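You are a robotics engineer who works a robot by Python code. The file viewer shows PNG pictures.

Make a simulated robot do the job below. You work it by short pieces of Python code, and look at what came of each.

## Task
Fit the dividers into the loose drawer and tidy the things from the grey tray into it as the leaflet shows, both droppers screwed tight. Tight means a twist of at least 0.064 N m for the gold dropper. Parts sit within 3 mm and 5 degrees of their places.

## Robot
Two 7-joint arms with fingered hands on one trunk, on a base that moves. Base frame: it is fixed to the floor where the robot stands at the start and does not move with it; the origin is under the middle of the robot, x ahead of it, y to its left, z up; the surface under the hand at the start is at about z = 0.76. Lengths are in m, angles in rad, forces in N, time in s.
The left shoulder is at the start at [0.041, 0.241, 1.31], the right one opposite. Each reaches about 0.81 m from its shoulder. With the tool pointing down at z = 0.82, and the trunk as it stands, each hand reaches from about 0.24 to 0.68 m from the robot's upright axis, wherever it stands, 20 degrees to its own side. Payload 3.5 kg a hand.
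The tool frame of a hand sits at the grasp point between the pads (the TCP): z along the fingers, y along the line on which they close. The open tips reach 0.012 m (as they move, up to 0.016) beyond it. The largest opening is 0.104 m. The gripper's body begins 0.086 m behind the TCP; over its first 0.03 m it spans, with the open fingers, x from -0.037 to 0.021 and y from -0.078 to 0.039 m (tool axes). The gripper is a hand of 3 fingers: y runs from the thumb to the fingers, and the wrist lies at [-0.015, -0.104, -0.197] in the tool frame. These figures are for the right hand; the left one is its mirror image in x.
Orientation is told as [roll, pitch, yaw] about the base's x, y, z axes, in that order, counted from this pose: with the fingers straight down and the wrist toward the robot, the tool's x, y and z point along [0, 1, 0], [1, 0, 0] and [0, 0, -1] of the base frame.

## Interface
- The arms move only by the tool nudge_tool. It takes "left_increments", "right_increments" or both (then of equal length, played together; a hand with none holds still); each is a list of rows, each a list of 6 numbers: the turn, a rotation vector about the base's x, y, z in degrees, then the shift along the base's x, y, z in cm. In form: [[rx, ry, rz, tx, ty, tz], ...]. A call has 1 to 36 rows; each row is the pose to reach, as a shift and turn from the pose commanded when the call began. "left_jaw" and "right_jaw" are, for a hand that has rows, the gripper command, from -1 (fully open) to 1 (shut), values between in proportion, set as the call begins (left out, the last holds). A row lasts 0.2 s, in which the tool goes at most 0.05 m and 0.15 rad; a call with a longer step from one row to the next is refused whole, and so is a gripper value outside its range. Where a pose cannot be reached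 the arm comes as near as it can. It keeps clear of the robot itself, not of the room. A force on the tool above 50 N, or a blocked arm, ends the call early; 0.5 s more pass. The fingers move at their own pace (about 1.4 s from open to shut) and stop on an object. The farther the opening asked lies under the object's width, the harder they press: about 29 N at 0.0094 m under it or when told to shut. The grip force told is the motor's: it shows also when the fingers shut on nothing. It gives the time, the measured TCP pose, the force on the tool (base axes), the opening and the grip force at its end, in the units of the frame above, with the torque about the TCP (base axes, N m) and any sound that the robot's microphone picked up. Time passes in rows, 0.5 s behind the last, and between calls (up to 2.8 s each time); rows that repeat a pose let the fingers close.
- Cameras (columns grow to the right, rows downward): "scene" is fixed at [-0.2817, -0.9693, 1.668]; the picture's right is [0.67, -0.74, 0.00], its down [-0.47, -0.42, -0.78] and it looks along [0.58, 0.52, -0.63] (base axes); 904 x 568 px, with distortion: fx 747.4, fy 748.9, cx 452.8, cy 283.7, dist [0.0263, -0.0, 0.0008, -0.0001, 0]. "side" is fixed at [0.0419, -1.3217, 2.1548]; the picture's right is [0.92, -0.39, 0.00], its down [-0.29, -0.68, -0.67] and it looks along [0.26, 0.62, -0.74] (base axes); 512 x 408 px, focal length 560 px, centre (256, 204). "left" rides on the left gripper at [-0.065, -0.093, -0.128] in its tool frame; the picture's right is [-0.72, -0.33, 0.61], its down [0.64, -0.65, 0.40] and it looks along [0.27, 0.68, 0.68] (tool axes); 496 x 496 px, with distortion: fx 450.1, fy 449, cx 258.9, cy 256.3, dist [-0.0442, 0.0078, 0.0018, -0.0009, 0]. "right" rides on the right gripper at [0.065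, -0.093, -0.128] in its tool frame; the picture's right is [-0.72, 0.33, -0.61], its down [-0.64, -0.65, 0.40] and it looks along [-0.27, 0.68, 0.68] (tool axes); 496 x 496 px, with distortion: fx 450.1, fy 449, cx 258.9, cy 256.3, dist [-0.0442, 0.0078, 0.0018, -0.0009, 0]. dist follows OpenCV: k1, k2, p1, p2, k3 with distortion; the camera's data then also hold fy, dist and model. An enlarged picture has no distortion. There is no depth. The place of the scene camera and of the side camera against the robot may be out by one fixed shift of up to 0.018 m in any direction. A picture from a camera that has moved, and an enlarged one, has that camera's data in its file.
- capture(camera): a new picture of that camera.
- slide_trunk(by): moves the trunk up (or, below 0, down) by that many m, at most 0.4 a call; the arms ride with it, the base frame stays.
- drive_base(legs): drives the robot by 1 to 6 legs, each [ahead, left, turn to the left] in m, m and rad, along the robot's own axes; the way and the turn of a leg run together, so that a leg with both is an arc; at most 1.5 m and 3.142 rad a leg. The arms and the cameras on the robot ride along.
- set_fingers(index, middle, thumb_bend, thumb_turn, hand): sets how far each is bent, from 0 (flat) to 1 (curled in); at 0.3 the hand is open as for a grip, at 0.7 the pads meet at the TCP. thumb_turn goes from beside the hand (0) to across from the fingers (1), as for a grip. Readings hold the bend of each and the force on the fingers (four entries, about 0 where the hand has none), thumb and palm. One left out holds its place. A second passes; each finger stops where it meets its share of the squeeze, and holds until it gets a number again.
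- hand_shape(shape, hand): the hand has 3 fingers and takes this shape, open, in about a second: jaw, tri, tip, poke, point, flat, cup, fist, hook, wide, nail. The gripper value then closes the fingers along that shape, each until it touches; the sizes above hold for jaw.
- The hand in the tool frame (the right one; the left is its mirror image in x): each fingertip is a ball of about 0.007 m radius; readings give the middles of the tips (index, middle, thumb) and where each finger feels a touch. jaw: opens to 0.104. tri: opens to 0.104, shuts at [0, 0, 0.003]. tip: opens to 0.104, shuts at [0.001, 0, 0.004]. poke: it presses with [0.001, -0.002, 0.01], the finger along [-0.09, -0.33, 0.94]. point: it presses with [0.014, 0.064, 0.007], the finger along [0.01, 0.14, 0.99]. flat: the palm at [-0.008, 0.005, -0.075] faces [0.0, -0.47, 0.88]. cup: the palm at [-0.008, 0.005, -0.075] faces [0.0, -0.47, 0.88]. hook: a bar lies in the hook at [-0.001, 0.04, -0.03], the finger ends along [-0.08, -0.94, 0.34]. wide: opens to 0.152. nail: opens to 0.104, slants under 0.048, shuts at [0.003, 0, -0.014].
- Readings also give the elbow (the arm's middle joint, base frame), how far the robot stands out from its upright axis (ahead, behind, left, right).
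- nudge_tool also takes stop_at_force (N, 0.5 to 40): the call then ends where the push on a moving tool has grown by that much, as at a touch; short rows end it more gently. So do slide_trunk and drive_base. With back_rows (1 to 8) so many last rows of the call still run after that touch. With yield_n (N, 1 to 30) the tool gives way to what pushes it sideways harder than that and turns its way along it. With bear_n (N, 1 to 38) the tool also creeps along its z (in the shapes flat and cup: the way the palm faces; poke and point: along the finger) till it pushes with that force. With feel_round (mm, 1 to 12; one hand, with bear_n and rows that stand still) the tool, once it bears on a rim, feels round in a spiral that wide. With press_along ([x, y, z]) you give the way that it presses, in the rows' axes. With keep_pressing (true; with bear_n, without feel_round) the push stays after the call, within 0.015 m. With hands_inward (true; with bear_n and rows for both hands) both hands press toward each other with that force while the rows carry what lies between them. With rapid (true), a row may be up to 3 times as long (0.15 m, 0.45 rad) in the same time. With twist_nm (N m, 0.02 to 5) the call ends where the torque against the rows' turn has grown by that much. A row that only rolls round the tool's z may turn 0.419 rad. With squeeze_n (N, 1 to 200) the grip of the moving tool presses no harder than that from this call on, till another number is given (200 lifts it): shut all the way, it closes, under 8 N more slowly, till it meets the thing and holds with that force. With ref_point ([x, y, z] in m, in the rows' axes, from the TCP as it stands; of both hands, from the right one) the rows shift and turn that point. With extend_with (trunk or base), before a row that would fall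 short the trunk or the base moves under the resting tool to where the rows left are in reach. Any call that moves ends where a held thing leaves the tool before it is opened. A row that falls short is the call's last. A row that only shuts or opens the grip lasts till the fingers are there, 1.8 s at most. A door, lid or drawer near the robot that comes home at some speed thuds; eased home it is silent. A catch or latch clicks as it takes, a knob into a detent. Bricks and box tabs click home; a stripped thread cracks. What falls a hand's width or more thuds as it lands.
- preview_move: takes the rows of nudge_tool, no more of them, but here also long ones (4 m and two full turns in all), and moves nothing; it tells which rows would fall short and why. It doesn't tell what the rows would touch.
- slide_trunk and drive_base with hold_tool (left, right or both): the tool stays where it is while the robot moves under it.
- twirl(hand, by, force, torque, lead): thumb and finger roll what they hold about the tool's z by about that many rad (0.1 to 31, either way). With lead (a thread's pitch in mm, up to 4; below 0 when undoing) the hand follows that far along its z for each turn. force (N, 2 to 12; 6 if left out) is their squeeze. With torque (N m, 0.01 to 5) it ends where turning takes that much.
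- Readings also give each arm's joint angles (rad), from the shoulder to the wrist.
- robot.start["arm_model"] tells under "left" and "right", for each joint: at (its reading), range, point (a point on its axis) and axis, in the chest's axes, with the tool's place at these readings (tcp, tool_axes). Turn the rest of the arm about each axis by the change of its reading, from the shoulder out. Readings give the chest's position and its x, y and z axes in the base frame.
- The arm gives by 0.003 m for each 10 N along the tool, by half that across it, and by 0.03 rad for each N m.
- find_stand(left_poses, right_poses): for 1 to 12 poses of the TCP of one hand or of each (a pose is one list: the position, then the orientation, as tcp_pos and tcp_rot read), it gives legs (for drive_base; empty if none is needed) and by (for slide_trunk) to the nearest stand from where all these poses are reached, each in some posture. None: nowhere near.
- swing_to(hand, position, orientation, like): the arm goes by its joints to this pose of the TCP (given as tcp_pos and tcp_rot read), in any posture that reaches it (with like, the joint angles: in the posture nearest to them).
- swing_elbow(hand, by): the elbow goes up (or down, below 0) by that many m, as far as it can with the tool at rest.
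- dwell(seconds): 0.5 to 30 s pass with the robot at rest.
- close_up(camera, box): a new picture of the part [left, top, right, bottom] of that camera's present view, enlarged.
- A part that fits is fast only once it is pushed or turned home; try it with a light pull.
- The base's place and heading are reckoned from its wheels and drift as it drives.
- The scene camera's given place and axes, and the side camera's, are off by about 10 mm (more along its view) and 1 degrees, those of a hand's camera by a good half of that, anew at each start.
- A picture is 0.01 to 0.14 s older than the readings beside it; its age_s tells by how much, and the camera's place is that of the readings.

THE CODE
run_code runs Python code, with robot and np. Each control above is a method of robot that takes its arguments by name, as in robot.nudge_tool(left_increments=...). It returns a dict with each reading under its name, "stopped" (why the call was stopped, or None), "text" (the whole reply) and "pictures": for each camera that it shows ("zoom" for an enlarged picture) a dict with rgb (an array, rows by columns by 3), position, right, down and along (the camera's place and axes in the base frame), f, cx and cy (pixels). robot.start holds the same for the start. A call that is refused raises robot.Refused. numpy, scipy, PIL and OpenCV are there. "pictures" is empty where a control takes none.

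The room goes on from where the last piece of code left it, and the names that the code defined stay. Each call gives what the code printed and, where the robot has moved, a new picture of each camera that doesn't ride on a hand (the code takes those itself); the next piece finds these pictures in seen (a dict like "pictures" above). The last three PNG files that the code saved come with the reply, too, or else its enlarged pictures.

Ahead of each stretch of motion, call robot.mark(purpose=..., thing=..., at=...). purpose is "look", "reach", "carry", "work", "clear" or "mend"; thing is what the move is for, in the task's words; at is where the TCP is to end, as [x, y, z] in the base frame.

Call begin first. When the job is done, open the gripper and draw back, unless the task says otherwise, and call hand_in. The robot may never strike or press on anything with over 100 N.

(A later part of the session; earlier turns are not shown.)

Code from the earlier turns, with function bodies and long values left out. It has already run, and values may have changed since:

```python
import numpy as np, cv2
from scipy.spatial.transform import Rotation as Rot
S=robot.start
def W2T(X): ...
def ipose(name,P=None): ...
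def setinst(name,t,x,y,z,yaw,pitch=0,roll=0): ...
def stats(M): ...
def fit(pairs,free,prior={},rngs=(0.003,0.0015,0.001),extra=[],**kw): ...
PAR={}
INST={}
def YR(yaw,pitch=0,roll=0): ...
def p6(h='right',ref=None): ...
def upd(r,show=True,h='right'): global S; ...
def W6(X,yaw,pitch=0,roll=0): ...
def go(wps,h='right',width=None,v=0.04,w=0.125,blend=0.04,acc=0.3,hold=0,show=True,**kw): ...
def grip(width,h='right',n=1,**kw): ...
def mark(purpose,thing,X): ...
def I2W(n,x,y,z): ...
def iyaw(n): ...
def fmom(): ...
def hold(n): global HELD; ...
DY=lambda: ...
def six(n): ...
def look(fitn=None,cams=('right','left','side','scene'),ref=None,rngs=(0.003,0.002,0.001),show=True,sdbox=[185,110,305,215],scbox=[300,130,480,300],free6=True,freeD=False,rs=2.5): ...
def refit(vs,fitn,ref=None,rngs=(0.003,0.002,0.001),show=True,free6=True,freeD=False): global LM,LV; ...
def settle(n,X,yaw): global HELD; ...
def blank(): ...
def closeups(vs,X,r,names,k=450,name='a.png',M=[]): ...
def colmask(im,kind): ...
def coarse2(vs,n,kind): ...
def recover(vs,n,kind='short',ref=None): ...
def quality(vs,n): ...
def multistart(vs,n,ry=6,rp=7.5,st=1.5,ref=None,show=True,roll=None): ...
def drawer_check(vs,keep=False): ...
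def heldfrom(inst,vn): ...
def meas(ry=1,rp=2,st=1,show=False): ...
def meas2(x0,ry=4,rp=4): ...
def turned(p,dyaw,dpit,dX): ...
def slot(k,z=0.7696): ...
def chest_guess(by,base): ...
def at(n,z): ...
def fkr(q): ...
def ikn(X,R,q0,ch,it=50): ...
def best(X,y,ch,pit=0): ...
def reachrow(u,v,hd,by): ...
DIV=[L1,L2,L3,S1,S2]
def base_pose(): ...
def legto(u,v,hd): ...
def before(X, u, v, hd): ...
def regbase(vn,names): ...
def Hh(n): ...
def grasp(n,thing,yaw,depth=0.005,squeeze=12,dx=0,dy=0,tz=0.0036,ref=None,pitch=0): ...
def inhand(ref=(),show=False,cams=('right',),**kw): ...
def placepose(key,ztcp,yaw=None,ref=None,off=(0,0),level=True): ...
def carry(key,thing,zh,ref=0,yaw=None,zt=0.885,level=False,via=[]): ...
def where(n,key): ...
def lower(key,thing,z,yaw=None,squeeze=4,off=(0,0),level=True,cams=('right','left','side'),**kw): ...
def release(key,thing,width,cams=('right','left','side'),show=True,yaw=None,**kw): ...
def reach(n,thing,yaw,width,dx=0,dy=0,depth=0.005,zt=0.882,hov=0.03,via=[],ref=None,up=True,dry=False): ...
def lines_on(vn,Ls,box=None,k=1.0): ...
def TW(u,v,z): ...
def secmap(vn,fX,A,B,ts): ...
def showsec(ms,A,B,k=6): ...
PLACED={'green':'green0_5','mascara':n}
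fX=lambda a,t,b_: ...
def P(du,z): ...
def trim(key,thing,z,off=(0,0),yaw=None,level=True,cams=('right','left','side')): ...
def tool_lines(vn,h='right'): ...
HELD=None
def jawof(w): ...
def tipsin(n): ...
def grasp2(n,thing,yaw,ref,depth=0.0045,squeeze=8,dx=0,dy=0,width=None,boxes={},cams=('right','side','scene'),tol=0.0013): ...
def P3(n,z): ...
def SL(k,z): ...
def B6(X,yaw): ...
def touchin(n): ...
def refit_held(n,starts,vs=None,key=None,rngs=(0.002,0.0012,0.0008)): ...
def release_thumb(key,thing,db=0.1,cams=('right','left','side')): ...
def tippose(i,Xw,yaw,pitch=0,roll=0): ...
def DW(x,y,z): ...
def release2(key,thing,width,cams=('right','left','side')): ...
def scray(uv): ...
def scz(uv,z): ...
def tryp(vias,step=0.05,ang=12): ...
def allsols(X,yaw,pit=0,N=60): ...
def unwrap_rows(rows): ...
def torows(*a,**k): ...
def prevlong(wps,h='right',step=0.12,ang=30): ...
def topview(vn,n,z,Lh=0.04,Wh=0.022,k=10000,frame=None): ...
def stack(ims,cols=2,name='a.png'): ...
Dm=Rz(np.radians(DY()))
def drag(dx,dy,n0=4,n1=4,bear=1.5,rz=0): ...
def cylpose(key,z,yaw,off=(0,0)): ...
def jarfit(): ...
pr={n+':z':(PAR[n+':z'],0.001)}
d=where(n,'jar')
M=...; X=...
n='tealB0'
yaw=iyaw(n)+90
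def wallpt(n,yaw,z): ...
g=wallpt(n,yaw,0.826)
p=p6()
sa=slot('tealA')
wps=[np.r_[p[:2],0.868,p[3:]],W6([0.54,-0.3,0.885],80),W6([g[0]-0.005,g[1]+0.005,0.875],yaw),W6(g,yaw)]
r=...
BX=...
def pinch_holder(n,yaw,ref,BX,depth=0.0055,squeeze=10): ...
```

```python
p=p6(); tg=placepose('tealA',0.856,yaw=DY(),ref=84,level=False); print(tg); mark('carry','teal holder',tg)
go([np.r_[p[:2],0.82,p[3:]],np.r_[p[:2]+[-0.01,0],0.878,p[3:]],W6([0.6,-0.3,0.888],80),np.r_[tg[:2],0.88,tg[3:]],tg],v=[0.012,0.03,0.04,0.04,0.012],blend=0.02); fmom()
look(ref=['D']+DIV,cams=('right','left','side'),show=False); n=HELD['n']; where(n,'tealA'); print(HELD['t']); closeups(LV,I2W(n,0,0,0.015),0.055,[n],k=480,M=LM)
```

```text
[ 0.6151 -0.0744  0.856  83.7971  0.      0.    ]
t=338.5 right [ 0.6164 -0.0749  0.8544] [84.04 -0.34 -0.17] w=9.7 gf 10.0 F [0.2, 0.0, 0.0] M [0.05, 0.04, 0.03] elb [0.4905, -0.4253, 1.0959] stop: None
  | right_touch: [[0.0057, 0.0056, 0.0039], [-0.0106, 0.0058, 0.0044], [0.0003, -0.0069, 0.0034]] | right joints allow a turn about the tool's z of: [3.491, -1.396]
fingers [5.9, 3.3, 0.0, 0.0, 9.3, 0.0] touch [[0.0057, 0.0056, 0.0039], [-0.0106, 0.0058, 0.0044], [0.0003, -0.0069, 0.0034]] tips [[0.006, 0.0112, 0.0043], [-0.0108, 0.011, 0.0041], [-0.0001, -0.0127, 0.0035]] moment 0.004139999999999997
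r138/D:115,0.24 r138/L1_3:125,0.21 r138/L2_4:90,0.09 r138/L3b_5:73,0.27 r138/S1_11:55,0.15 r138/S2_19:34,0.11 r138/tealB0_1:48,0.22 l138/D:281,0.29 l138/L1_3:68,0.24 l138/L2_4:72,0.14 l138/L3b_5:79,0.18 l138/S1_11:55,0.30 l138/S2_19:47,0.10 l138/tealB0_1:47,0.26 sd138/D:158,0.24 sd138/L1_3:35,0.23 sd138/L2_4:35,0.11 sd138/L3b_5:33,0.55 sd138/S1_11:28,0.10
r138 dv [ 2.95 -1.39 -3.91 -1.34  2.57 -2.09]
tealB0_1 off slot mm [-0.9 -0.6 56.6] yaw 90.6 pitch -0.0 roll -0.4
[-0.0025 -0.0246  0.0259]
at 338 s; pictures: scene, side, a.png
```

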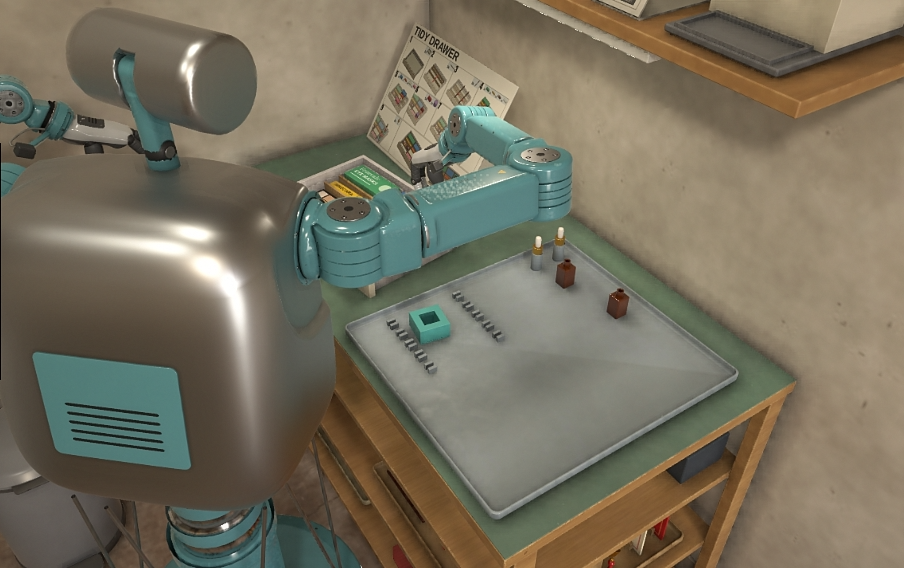

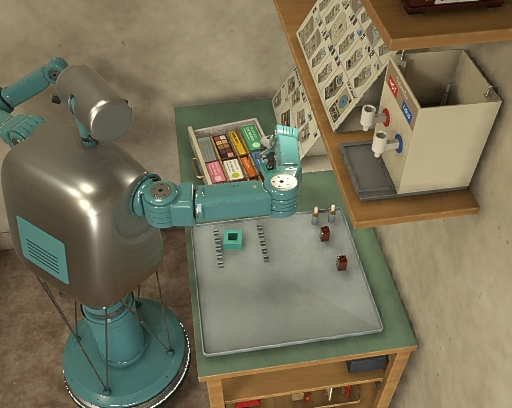

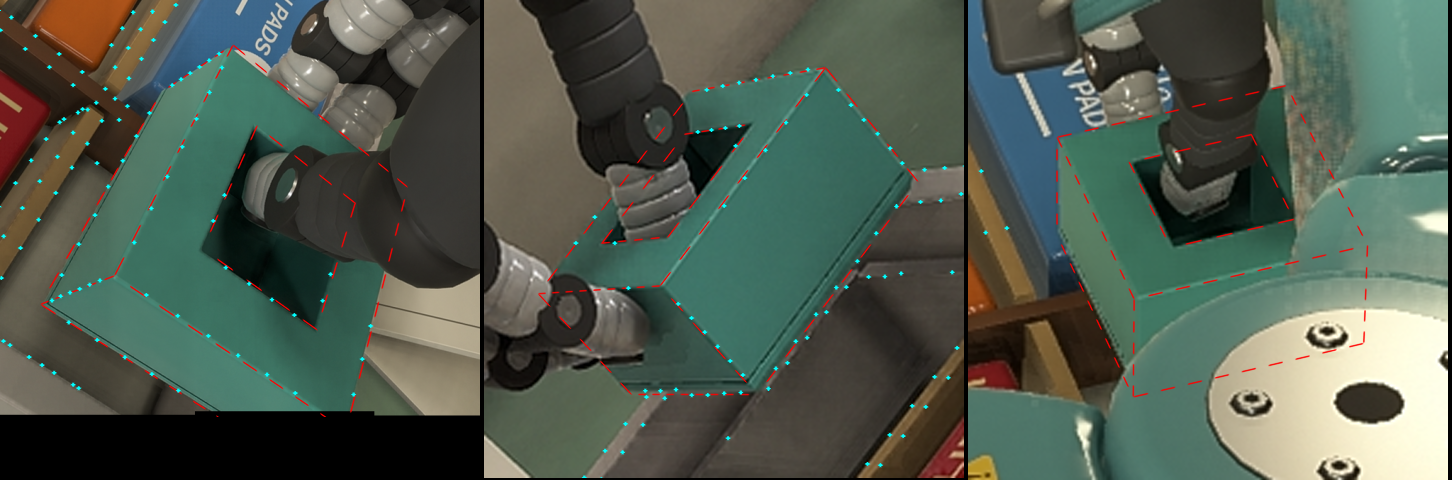

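```python
tg=p6(); tg[:3]+=Dm@[0.0008,0.0006,-0.042]; tg[3]-=0.7; mid=tg.copy(); mid[2]+=0.022; mark('carry','teal holder',tg)
go([mid,tg],v=[0.008,0.005],w=0.02,blend=0.003,stop_at_force=2.5,squeeze_n=6); fmom()
look(ref=['D']+DIV,cams=('right','left','side'),show=False); n=HELD['n']; d=where(n,'tealA'); closeups(LV,I2W(n,0,0,0.015),0.055,[n],k=480,M=LM)
```

```text
t=340.6 right [ 0.6189 -0.0746  0.8136] [83.58 -0.29 -0.11] w=8.5 gf 5.9 F [0.4, -0.1, 0.4] M [0.02, 0.0, -0.03] elb [0.4911, -0.4172, 1.0784] stop: None
  | right_touch: [[0.0063, 0.0062, 0.0031], [-0.0102, 0.0059, 0.0039], [-0.0006, -0.008, 0.0032]] | right joints allow a turn about the tool's z of: [3.316, -1.222]
fingers [3.6, 1.9, 0.0, 0.1, 5.6, 0.1] touch [[0.0063, 0.0062, 0.0031], [-0.0102, 0.0059, 0.0039], [-0.0006, -0.008, 0.0032]] tips [[0.006, 0.0112, 0.0043], [-0.0095, 0.0109, 0.0042], [-0.0001, -0.0127, 0.0035]] moment -0.006660000000000001
r139/D:95,0.22 r139/L1_3:124,0.18 r139/L2_4:92,0.10 r139/L3b_5:38,0.18 r139/S1_11:43,0.10 r139/S2_19:36,0.11 r139/tealB0_2:38,0.22 l139/D:278,0.28 l139/L1_3:67,0.22 l139/L2_4:72,0.15 l139/L3b_5:79,0.16 l139/S1_11:55,0.29 l139/S2_19:37,0.09 l139/tealB0_2:19,0.18 sd139/D:166,0.24 sd139/L1_3:33,0.23 sd139/L2_4:38,0.11 sd139/L3b_5:35,0.54 sd139/S1_11:30,0.11
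r139 dv [ 4.18 -0.13 -3.61 -2.64  1.92 -1.82]
tealB0_2 off slot mm [-1.6 -2.8 19.2] yaw 89.3 pitch -0.0 roll -1.5
at 341 s; pictures: scene, side, a.png
```

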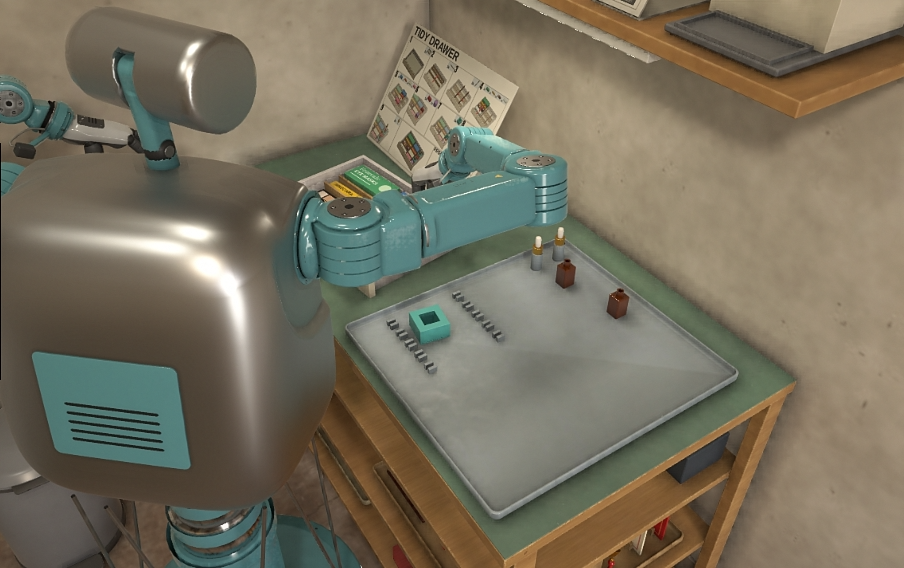

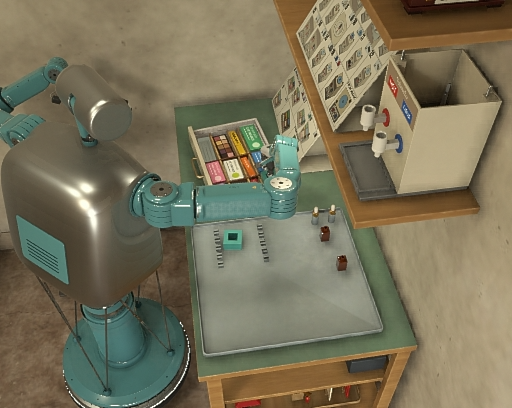

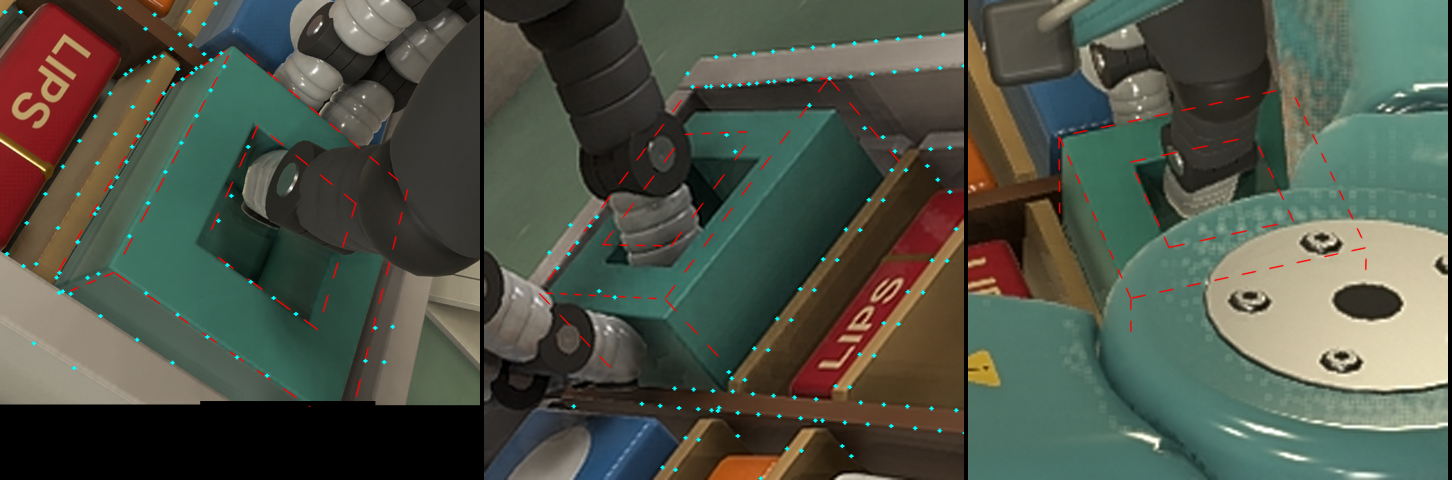

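```python
n=HELD['n']; res_=[]
for rl in (0,4,8,12):
  for dz in (0,-0.002):
    X=slot('tealA')+Dm@[0.001,0.0003*rl,0.0155-0.00035*rl+dz]; setinst(n,INST[n],*X,np.radians(DY())); PAR[n+':roll']=np.radians(rl); PAR[n+':pitch']=0
    pr={n+':'+a:(PAR[n+':'+a],s) for a,s in(('x',0.004),('y',0.004),('z',0.003),('yaw',0.1),('pitch',0.05),('roll',0.07))}
    M,sd=fit([(v,n) for v in LV[:2]],six(n),pr,rngs=(0.003,0.002,0.001),step=0.005); st=stats(M); print(st,end='  '); where(n,'tealA')
    res_.append((sum(int(t.split(':')[1].split(',')[0])/(0.15+float(t.split(',')[1])) for t in st.split()),{k:PAR[k] for k in six(n)},M))
b=max(res_,key=lambda a:a[0]); PAR.update(b[1]); hold(n); where(n,'tealA'); closeups(LV,I2W(n,0,0,0.015),0.055,[n],k=480,M=b[2])
```

```text
r139/tealB0_2:67,0.16 l139/tealB0_2:50,0.13  tealB0_2 off slot mm [-0.1  1.2 15.2] yaw 88.8 pitch -1.4 roll 1.7
r139/tealB0_2:67,0.18 l139/tealB0_2:50,0.15  tealB0_2 off slot mm [-0.1  1.2 15.2] yaw 88.7 pitch -1.4 roll 1.7
r139/tealB0_2:66,0.16 l139/tealB0_2:50,0.14  tealB0_2 off slot mm [-0.1  1.2 15.2] yaw 88.7 pitch -1.4 roll 1.8
r139/tealB0_2:66,0.15 l139/tealB0_2:51,0.19  tealB0_2 off slot mm [-0.1  1.2 15.2] yaw 88.7 pitch -1.5 roll 1.7
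r139/tealB0_2:68,0.17 l139/tealB0_2:50,0.15  tealB0_2 off slot mm [-0.1  1.2 15.2] yaw 88.9 pitch -1.4 roll 1.8
r139/tealB0_2:54,0.10 l139/tealB0_2:25,0.26  tealB0_2 off slot mm [ 1.3  3.4 13.7] yaw 90.5 pitch -3.0 roll 5.3
r139/tealB0_2:61,0.25 l139/tealB0_2:25,0.45  tealB0_2 off slot mm [ 1.5  5.7 13.2] yaw 91.8 pitch -2.4 roll 14.8
r139/tealB0_2:60,0.24 l139/tealB0_2:20,0.25  tealB0_2 off slot mm [ 2.1  6.1 11.2] yaw 92.3 pitch -3.0 roll 12.4
tealB0_2 off slot mm [-0.1  1.2 15.2] yaw 88.8 pitch -1.4 roll 1.7
at 341 s; pictures: a.png
```

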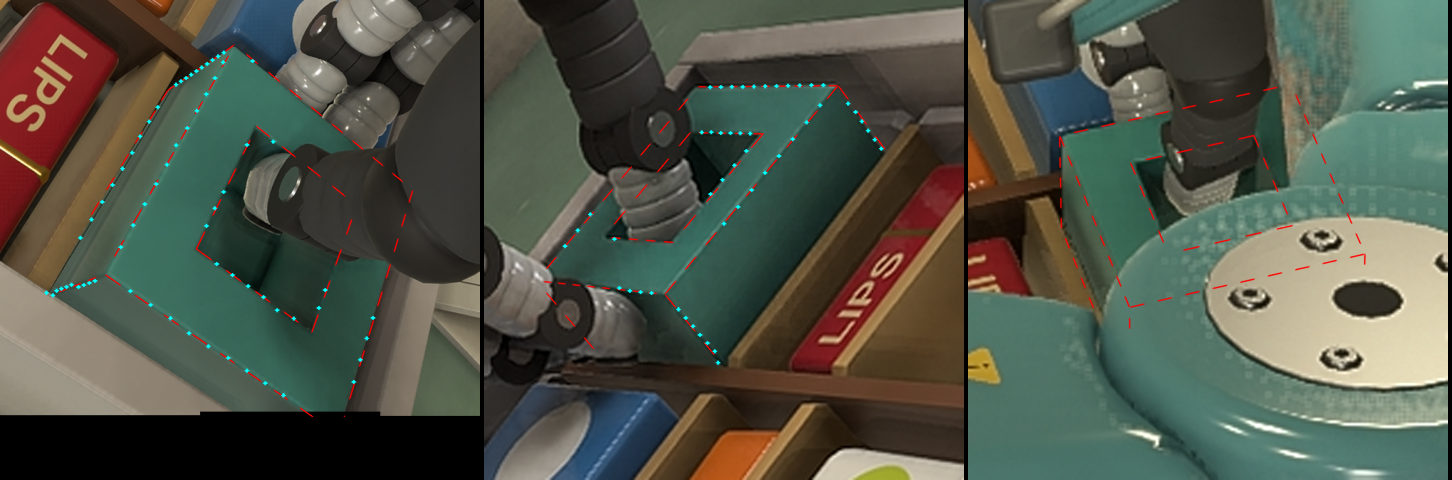

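```python
def release_holder(key,width=0.017):
    n=HELD['n']; mark('clear','teal holder',p6()[:3]); grip(width); fmom()
    X=ipose(n)[1].copy(); X[2]=0.7696; settle(n,X,iyaw(n)); PLACED[key]=n
    for k in ('pitch','roll'): PAR[n+':'+k]=0.0
    look([n],ref=['D']+DIV,cams=('right','left','side'),show=False,free6=False,rngs=(0.003,0.002,0.001)); where(n,key); closeups(LV,I2W(n,0,0,0.025),0.055,[n],k=480,M=LM)
release_holder('tealA')
```

```text
t=341.6 right [ 0.6189 -0.0746  0.8136] [83.58 -0.29 -0.11] w=15.0 gf 0.1 F [0.2, -0.3, 0.3] M [0.03, 0.01, 0.01] elb [0.4911, -0.4172, 1.0784] stop: None
  | left_mean force: [0.25, -0.14, 0.08] | right_mean force: [-0.12, -0.19, -0.18] | right joints allow a turn about the tool's z of: [3.316, -1.222]
fingers [0.0, 0.0, 0.1, 0.0, 0.0, 0.1] touch None tips [[0.0057, 0.0159, 0.0039], [-0.0113, 0.0149, 0.0036], [-0.0002, -0.0168, 0.0025]] moment None
r140/D:100,0.20 r140/L1_3:125,0.19 r140/L2_4:92,0.11 r140/L3b_5:38,0.22 r140/S1_11:43,0.18 r140/S2_19:39,0.09 r140/tealB0_2:39,0.09 l140/D:290,0.30 l140/L1_3:67,0.21 l140/L2_4:72,0.13 l140/L3b_5:77,0.17 l140/S1_11:55,0.36 l140/S2_19:39,0.28 l140/tealB0_2:34,0.26 sd140/D:165,0.24 sd140/L1_3:33,0.24 sd140/L2_4:38,0.12 sd140/L3b_5:35,0.54 sd140/S1_11:30,0.10
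r140 dv [ 4.69 -0.1  -3.29 -2.57  1.8  -1.85]
tealB0_2 off slot mm [-0.7  3.1  0. ] yaw 89.4 pitch 0.0 roll 0.0
at 342 s; pictures: scene, side, a.png
```

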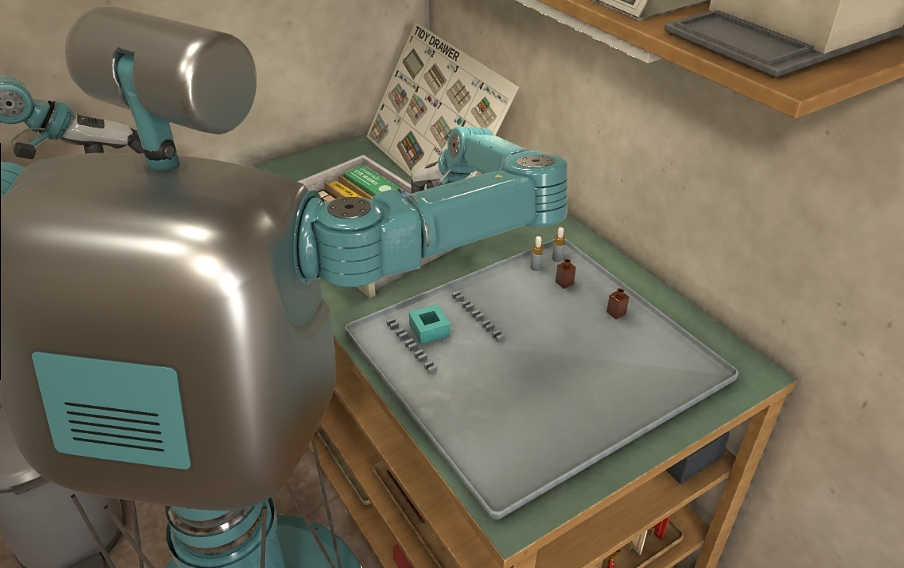

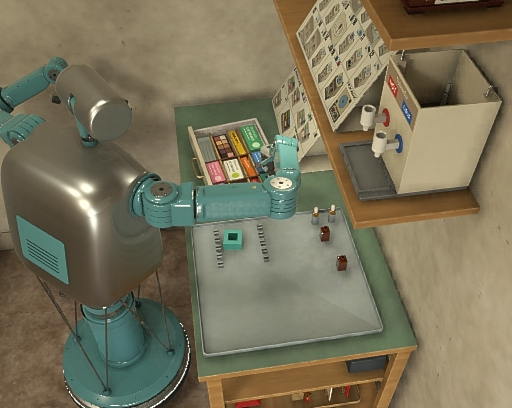

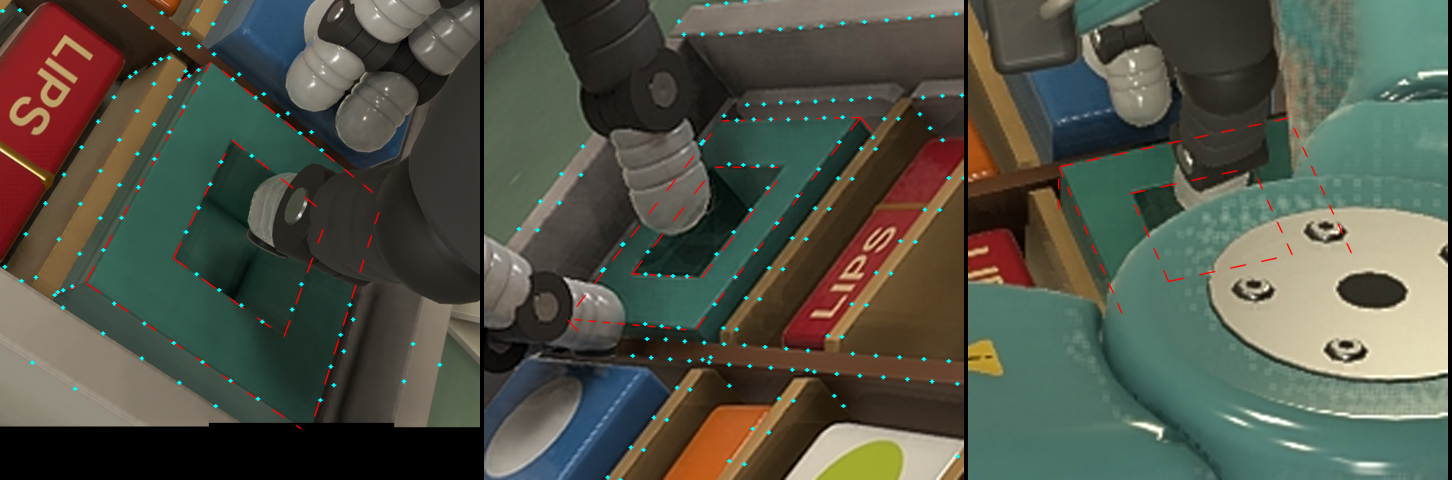

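```python
n=PLACED['tealA']; print(np.round(tipsin(n),1))
tg=p6(); a=tg.copy(); a[:3]+=Dm@[0,-0.004,0.002]; b_=tg.copy(); b_[:3]+=Dm@[0,-0.0125,0.001]; mark('mend','teal holder',b_[:3])
go([a,b_],v=0.005,blend=0.002,stop_at_force=2.5); print(np.round(tipsin(n),1))
drag(0.0006,-0.003,n0=5,n1=4)
look([n],ref=['D']+DIV,cams=('right','left','side'),show=False,free6=False,rngs=(0.003,0.002,0.001)); where(n,'tealA'); closeups(LV,I2W(n,0,0,0.025),0.055,[n],k=480,M=LM)
```

```text
[[-7.3 36.2 38.4]
 [ 9.7 35.2 38.7]
 [-1.4  3.5 39.5]]
t=342.9 right [ 0.6161 -0.0882  0.8139] [83.58 -0.29 -0.11] w=14.8 gf 0.0 F [0.2, -1.5, -0.2] M [0.02, 0.01, 0.01] elb [0.4892, -0.429, 1.0802] stop: None
  | right joints allow a turn about the tool's z of: [3.491, -1.396]
[[ -5.9  20.9  40.5]
 [ 11.2  19.9  40.8]
 [  0.1 -11.2  41.7]]
t=345.1 right [ 0.6162 -0.09    0.8124] [83.47 -0.34 -0.11] w=15.0 gf 0.0 F [-0.5, 0.1, 1.8] M [0.0, 0.05, -0.02] elb [0.4869, -0.4306, 1.0799] stop: None
  | right_touch: [[0.0107, 0.0166, 0.0123], -, -] | right joints allow a turn about the tool's z of: [3.491, -1.396]
fingers [1.7, 0.0, 0.0, 0.1, 0.0, 0.1] touch [[0.0107, 0.0166, 0.0123], None, None] tips [[0.0055, 0.0149, 0.0039], [-0.0113, 0.0149, 0.0036], [-0.0001, -0.0162, 0.0025]] moment None
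r141/D:113,0.18 r141/L1_3:122,0.19 r141/L2_4:91,0.10 r141/L3b_5:36,0.15 r141/S1_11:43,0.18 r141/S2_19:42,0.09 r141/tealB0_2:29,0.08 l141/D:286,0.30 l141/L1_3:67,0.23 l141/L2_4:74,0.13 l141/L3b_5:77,0.17 l141/S1_11:55,0.39 l141/S2_19:48,0.28 l141/tealB0_2:32,0.26 sd141/D:169,0.24 sd141/L1_3:34,0.24 sd141/L2_4:38,0.12 sd141/L3b_5:35,0.54 sd141/S1_11:32,0.12
r141 dv [ 4.58  0.11 -3.54 -1.16  1.86 -1.43]
tealB0_2 off slot mm [-0.2  1.1  0. ] yaw 89.9 pitch 0.0 roll 0.0
at 345 s; pictures: scene, side, a.png
```

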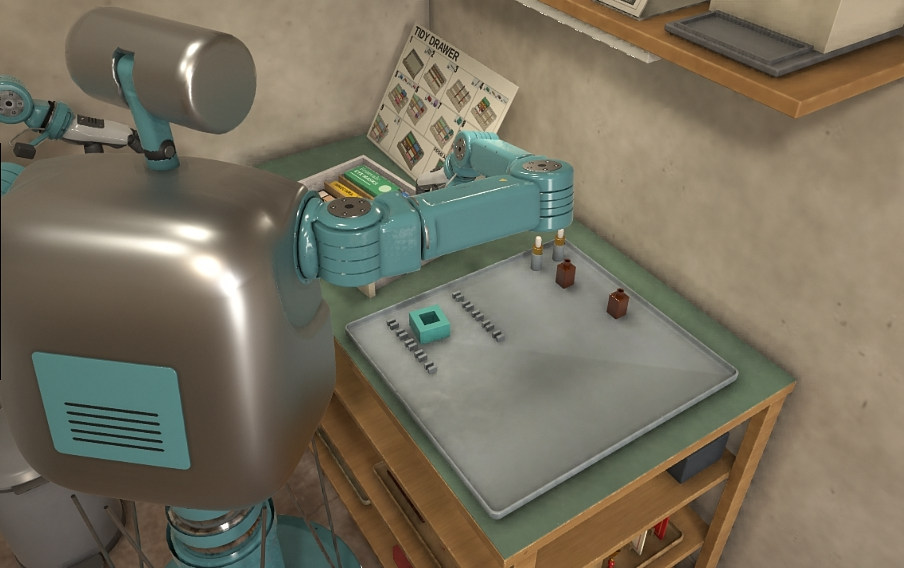

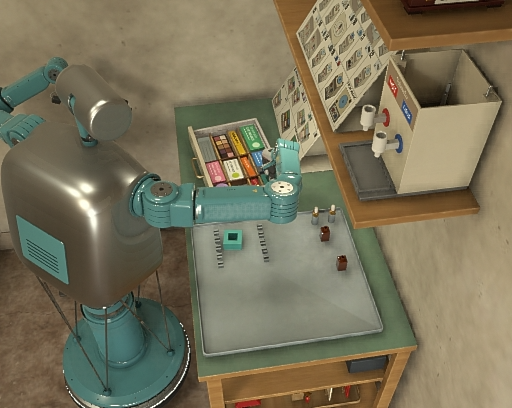

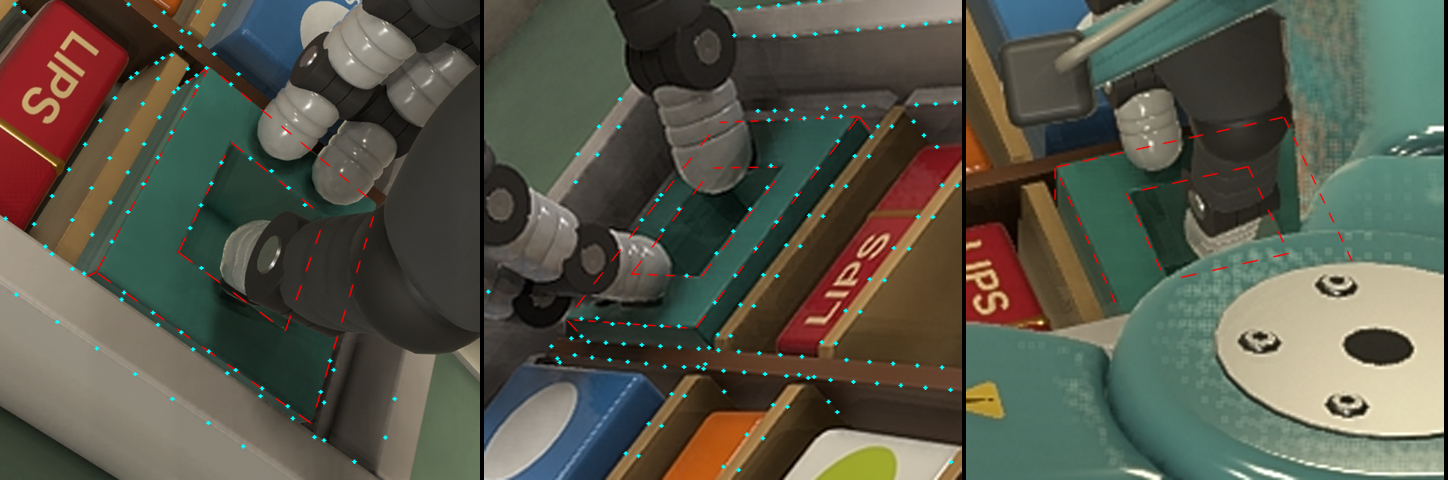

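```python
n='tealA1'; yaw=iyaw(n)+180; print(yaw,W2T(ipose(n)[1]))
g=wallpt(n,yaw,0.826); p=p6(); sa=slot('tealB')
wps=[np.r_[p[:2],0.835,p[3:]],np.r_[p[:2]+[-0.02,-0.025],0.872,p[3]+6,0,0],W6([g[0]+0.02,g[1]+0.02,0.868],yaw-6),W6(g,yaw)]
r=prevlong(wps+[W6([g[0],g[1],0.795],yaw),W6([g[0],g[1],0.88],yaw),W6([sa[0],sa[1]+0.02,0.885],84),W6([sa[0],sa[1]+0.02,0.81],84)],step=0.05,ang=12)
if 'every row' in r['text']:
    mark('reach','teal holder',g); go(wps,v=[0.012,0.03,0.04,0.018],w=0.14,blend=0.02)
    BX=dict(sdbox=[185,170,300,290],scbox=[340,220,540,400])
    o=ipose(n)[1].copy(); look([n],ref=['D'],cams=('right','side','scene'),free6=False,show=True,**BX); print((ipose(n)[1]-o)*1000,iyaw(n))
```

```text
155.66803029849308 [0.1449 0.4249 0.7671]
21 every row is in reach
t=349.0 right [ 0.3843 -0.2732  0.8261] [155.66   0.46  -0.17] w=14.9 gf 0.0 F [-0.3, -0.3, -1.2] M [-0.02, 0.02, -0.01] elb [0.4082, -0.559, 1.0898] stop: None
  | right joints allow a turn about the tool's z of: [0.873, -2.094]
r142/D:7,0.36 r142/tealA1:56,0.10 sd142/D:43,0.20 sc142/tealA1:61,0.15
r142 dv [-1.56 -0.51 -2.07 -1.52  0.59  0.15]
[0.1949 0.2027 0.    ] -24.364695611354815
at 349 s; pictures: scene, side, a.png
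```

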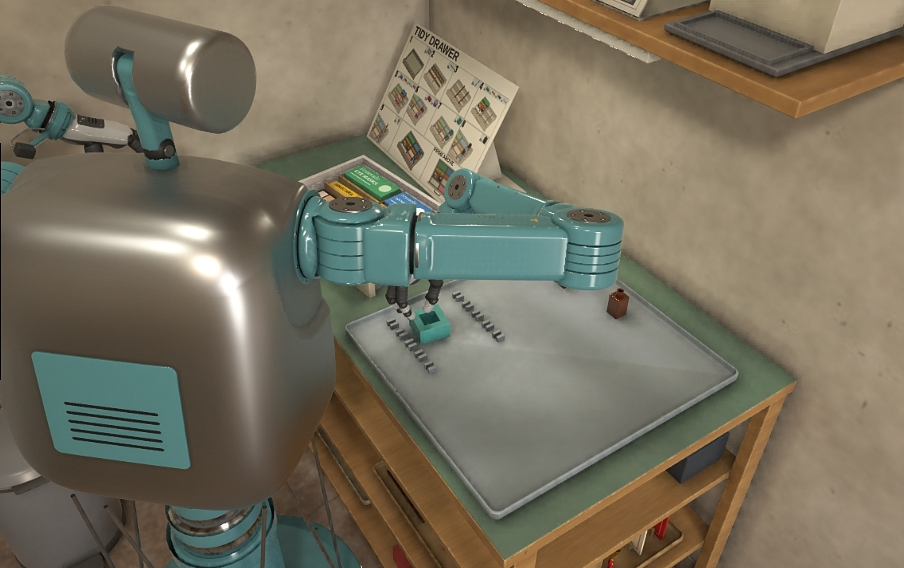

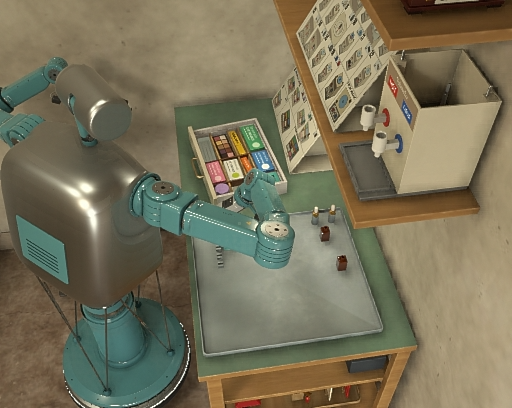

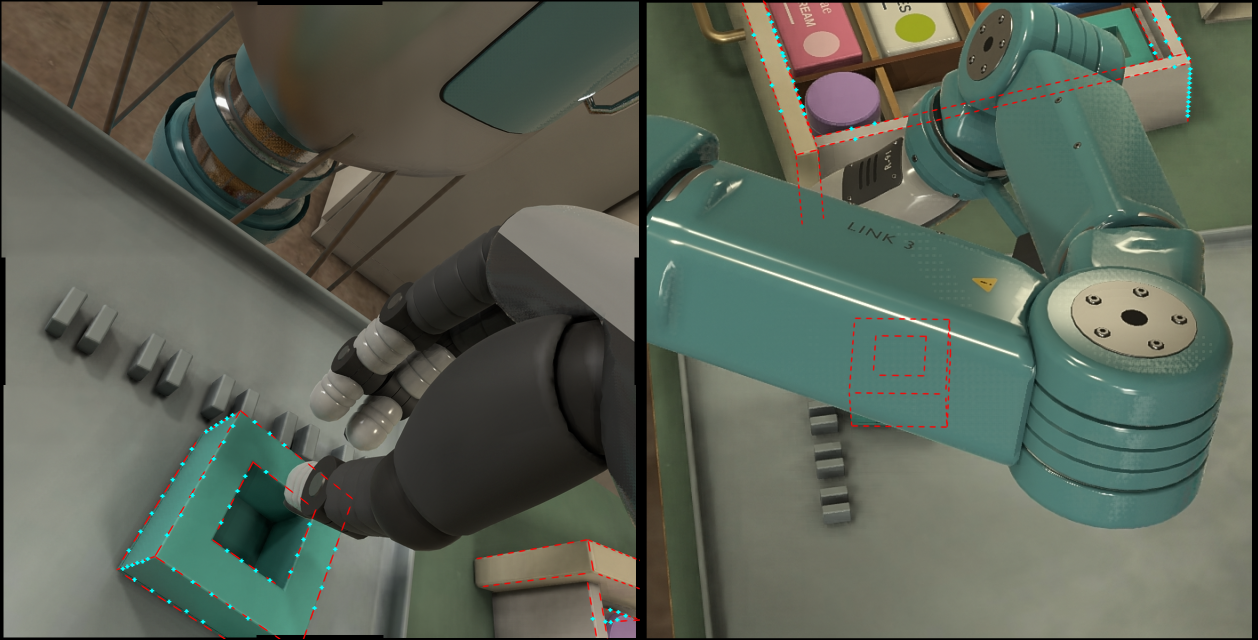

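```python
def pinch_holder(n,yaw,ref,BX,depth=0.0055,squeeze=10,width=0.023):
    g=wallpt(n,yaw,0.7669+Hh(n)-depth+0.0034); mark('reach','teal holder',g)
    go([W6(g+[0,0,0.015],yaw),W6(g,yaw)],width=width,v=[0.009,0.005],blend=0.004,stop_at_force=3)
    if S['stopped']: return False
    look([n],ref=ref,cams=('right','side','scene'),free6=False,show=False,**BX); g=wallpt(n,yaw,g[2]); e=p6()[:3]-g; print('err',np.round(e*1000,1))
    if abs(e[2])>0.0022 or np.hypot(*e[:2])>0.004: go([W6(g,yaw)],v=0.003,stop_at_force=3)
    grip(0.0,squeeze_n=squeeze); fmom()
    if S['right_grasp_force']<0.6*squeeze: upd(robot.dwell(seconds=0.5)); fmom()
    look([n],ref=ref,cams=('right','side','scene'),free6=False,show=True,**BX); hold(n); print(HELD['t'],touchin(n),iyaw(n)); return True
pinch_holder('tealA1',iyaw('tealA1')+180,['D'],BX)
```

```text
t=350.8 right [ 0.3865 -0.2706  0.7963] [155.72  -0.17   0.06] w=19.8 gf 0.0 F [0.0, 0.4, 0.4] M [-0.01, -0.01, -0.01] elb [0.4165, -0.5513, 1.0795] stop: None
  | right joints allow a turn about the tool's z of: [1.047, -2.269]
r143/tealA1:52,0.10 sd143/D:53,0.19 sc143/tealA1:54,0.17
r143 dv [-0.28 -1.18 -0.45 -2.37 -1.16  0.24]
err [ 0.2 -1.9  0.5]
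t=352.0 right [ 0.3865 -0.2707  0.7962] [155.72  -0.17   0.06] w=7.1 gf 10.1 F [-0.6, 0.7, -0.3] M [0.01, 0.0, -0.06] elb [0.4181, -0.5513, 1.0809] stop: None
  | left_mean force: [0.25, -0.04, -0.05] | right_mean force: [-0.05, 0.08, 0.28] | right_touch: [[0.0065, 0.0068, 0.0038], [-0.0104, 0.0073, 0.0047], [-0.0001, -0.006, 0.003]] | right joints allow a turn about the tool's z of: [1.047, -2.269]
fingers [6.8, 3.4, 0.0, 0.0, 10.3, 0.0] touch [[0.0065, 0.0068, 0.0038], [-0.0104, 0.0073, 0.0047], [-0.0001, -0.006, 0.003]] tips [[0.0071, 0.0118, 0.0039], [-0.0104, 0.0129, 0.0041], [0.0012, -0.0117, 0.0031]] moment -0.00987
r144/tealA1:48,0.12 sd144/D:51,0.19 sc144/tealA1:48,0.26
r144 dv [ 0.01 -0.77 -0.63 -1.97 -1.   -0.18]
[-0.0042 -0.0221  0.0289] [[-29.1, -9.7, 25.2], [-29.1, 7.2, 24.2], [-16.1, -3.5, 25.9]] -22.45471077696116
at 352 s; pictures: scene, side, a.png
```

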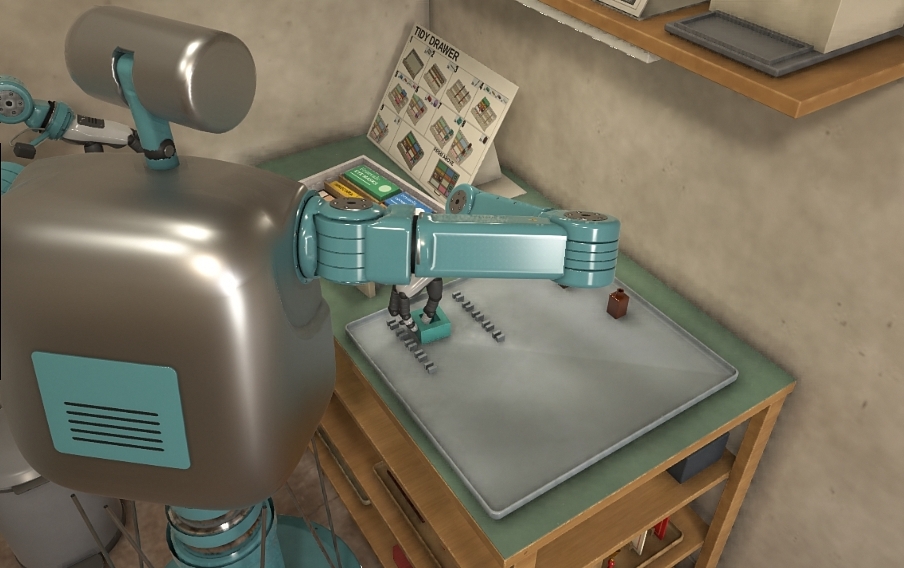

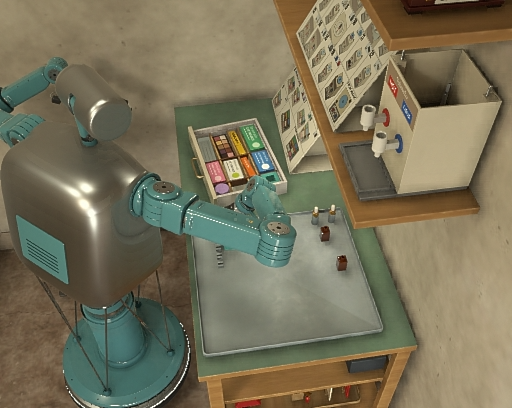

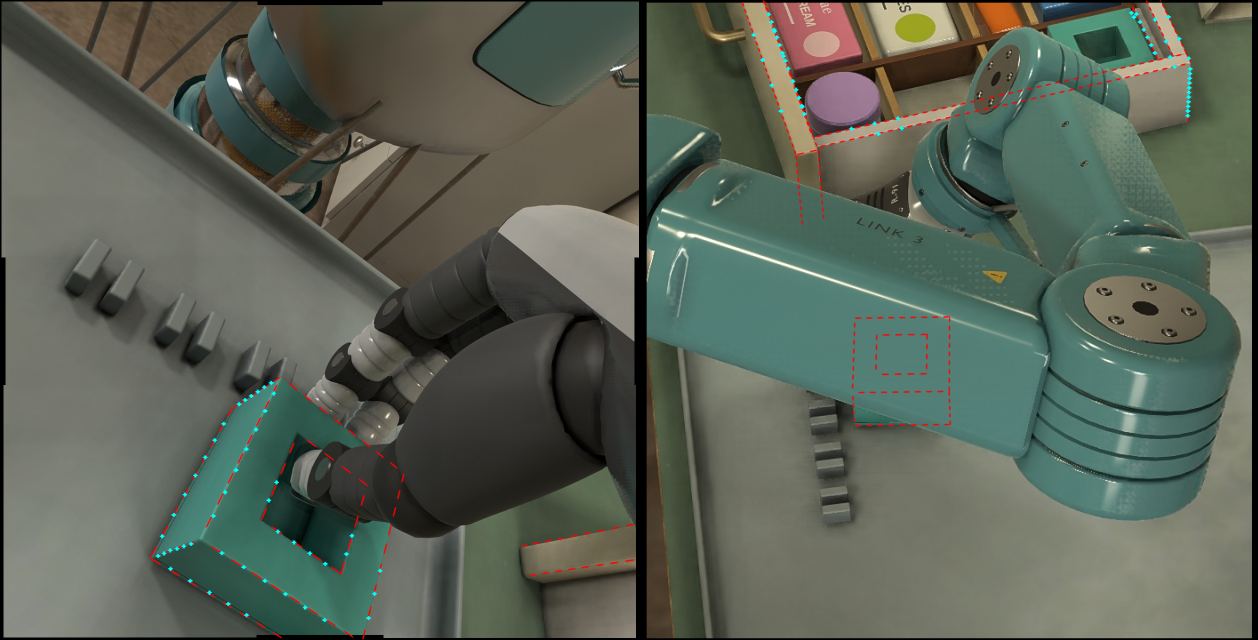

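```python
def hfit(key,z,rolls=(0,3),nom=0):
    n=HELD['n']; res_=[]; X0=ipose(n)[1].copy(); y0=iyaw(n)
    for rl in rolls:
      for X in (X0,slot(key)+[0,0,z]):
        setinst(n,INST[n],*X,np.radians(y0)); Rw=Rot.from_euler('xyz',np.radians([rl,0,DY()]))*Rot.from_euler('z',np.radians(y0-DY())); e=Rw.as_euler('xyz'); PAR[n+':roll'],PAR[n+':pitch']=e[0],e[1]
        pr={n+':'+a:(PAR[n+':'+a],s) for a,s in(('x',0.004),('y',0.004),('z',0.003),('yaw',0.1),('pitch',0.05),('roll',0.05))}
        M,sd=fit([(v,n) for v in LV[:2]],six(n),pr,rngs=(0.003,0.002,0.001),step=0.005); st=stats(M); print(st,end='  '); where(n,key)
        res_.append((sum(int(t.split(':')[1].split(',')[0])/(0.15+float(t.split(',')[1])) for t in st.split()),{k:PAR[k] for k in six(n)},M))
    b=max(res_,key=lambda a:a[0]); PAR.update(b[1]); hold(n); print('best',end=' '); d=where(n,key); closeups(LV,I2W(n,0,0,0.015),0.055,[n],k=480,M=b[2]); return d
p=p6(); tg=placepose('tealB',0.856,yaw=DY()-90,ref=84,level=False); print(tg); mark('carry','teal holder',tg)
go([np.r_[p[:2],0.82,p[3:]],np.r_[p[:2]+[0.02,0.01],0.878,p[3]-8,0,0],np.r_[tg[:2],0.88,tg[3:]],tg],v=[0.012,0.03,0.035,0.012],w=0.14,blend=0.02); fmom()
look(ref=['D']+DIV,cams=('right','left','side'),show=False); d=hfit('tealB',0.058)
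```

```text
[ 0.5095 -0.0627  0.856  82.065   0.      0.    ]
t=355.7 right [ 0.5103 -0.0609  0.8572] [82.38  0.11  0.29] w=7.6 gf 9.8 F [0.2, -0.7, -0.4] M [0.0, 0.01, -0.03] elb [0.4874, -0.4344, 1.0941] stop: None
  | right_touch: [[0.0068, 0.0075, 0.0039], [-0.0109, 0.0074, 0.0043], [-0.0006, -0.0057, 0.0023]] | right joints allow a turn about the tool's z of: [2.618, -3.142]
fingers [7.2, 3.0, 0.1, 0.1, 10.2, 0.0] touch [[0.0068, 0.0075, 0.0039], [-0.0109, 0.0074, 0.0043], [-0.0006, -0.0057, 0.0023]] tips [[0.0071, 0.0118, 0.0039], [-0.0104, 0.0129, 0.0041], [-0.0004, -0.0109, 0.0033]] moment -0.022379999999999997
r145/D:210,0.26 r145/L1_3:4,0.69 r145/L2_4:24,0.22 r145/L3b_5:127,0.21 r145/S1_11:32,0.12 r145/S2_19:40,0.05 r145/tealA1_1:51,0.14 l145/D:244,0.30 l145/L1_3:59,0.26 l145/L2_4:60,0.14 l145/L3b_5:79,0.16 l145/S1_11:55,0.36 l145/S2_19:49,0.31 l145/tealA1_1:47,0.28 sd145/D:129,0.25 sd145/L2_4:12,0.17 sd145/L3b_5:24,0.62 sd145/S1_11:6,0.06 sd145/tealA1_1:12,0.31
r145 dv [-0.43  2.21 -2.73  0.14  1.17 -0.94]
r145/tealA1_1:81,0.12 l145/tealA1_1:75,0.22  tealA1_1 off slot mm [-1.8  3.4 58.5] yaw -1.2 pitch -1.3 roll 1.2
r145/tealA1_1:80,0.19 l145/tealA1_1:75,0.26  tealA1_1 off slot mm [-1.8  3.3 58.5] yaw -0.9 pitch -1.4 roll 1.2
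r145/tealA1_1:81,0.12 l145/tealA1_1:75,0.22  tealA1_1 off slot mm [-1.8  3.4 58.5] yaw -1.2 pitch -1.3 roll 1.2
r145/tealA1_1:55,0.14 l145/tealA1_1:58,0.17  tealA1_1 off slot mm [-1.6  3.1 58.3] yaw 0.2 pitch -0.1 roll 1.3
best tealA1_1 off slot mm [-1.8  3.4 58.5] yaw -1.2 pitch -1.3 roll 1.2
at 356 s; pictures: scene, side, a.png
```

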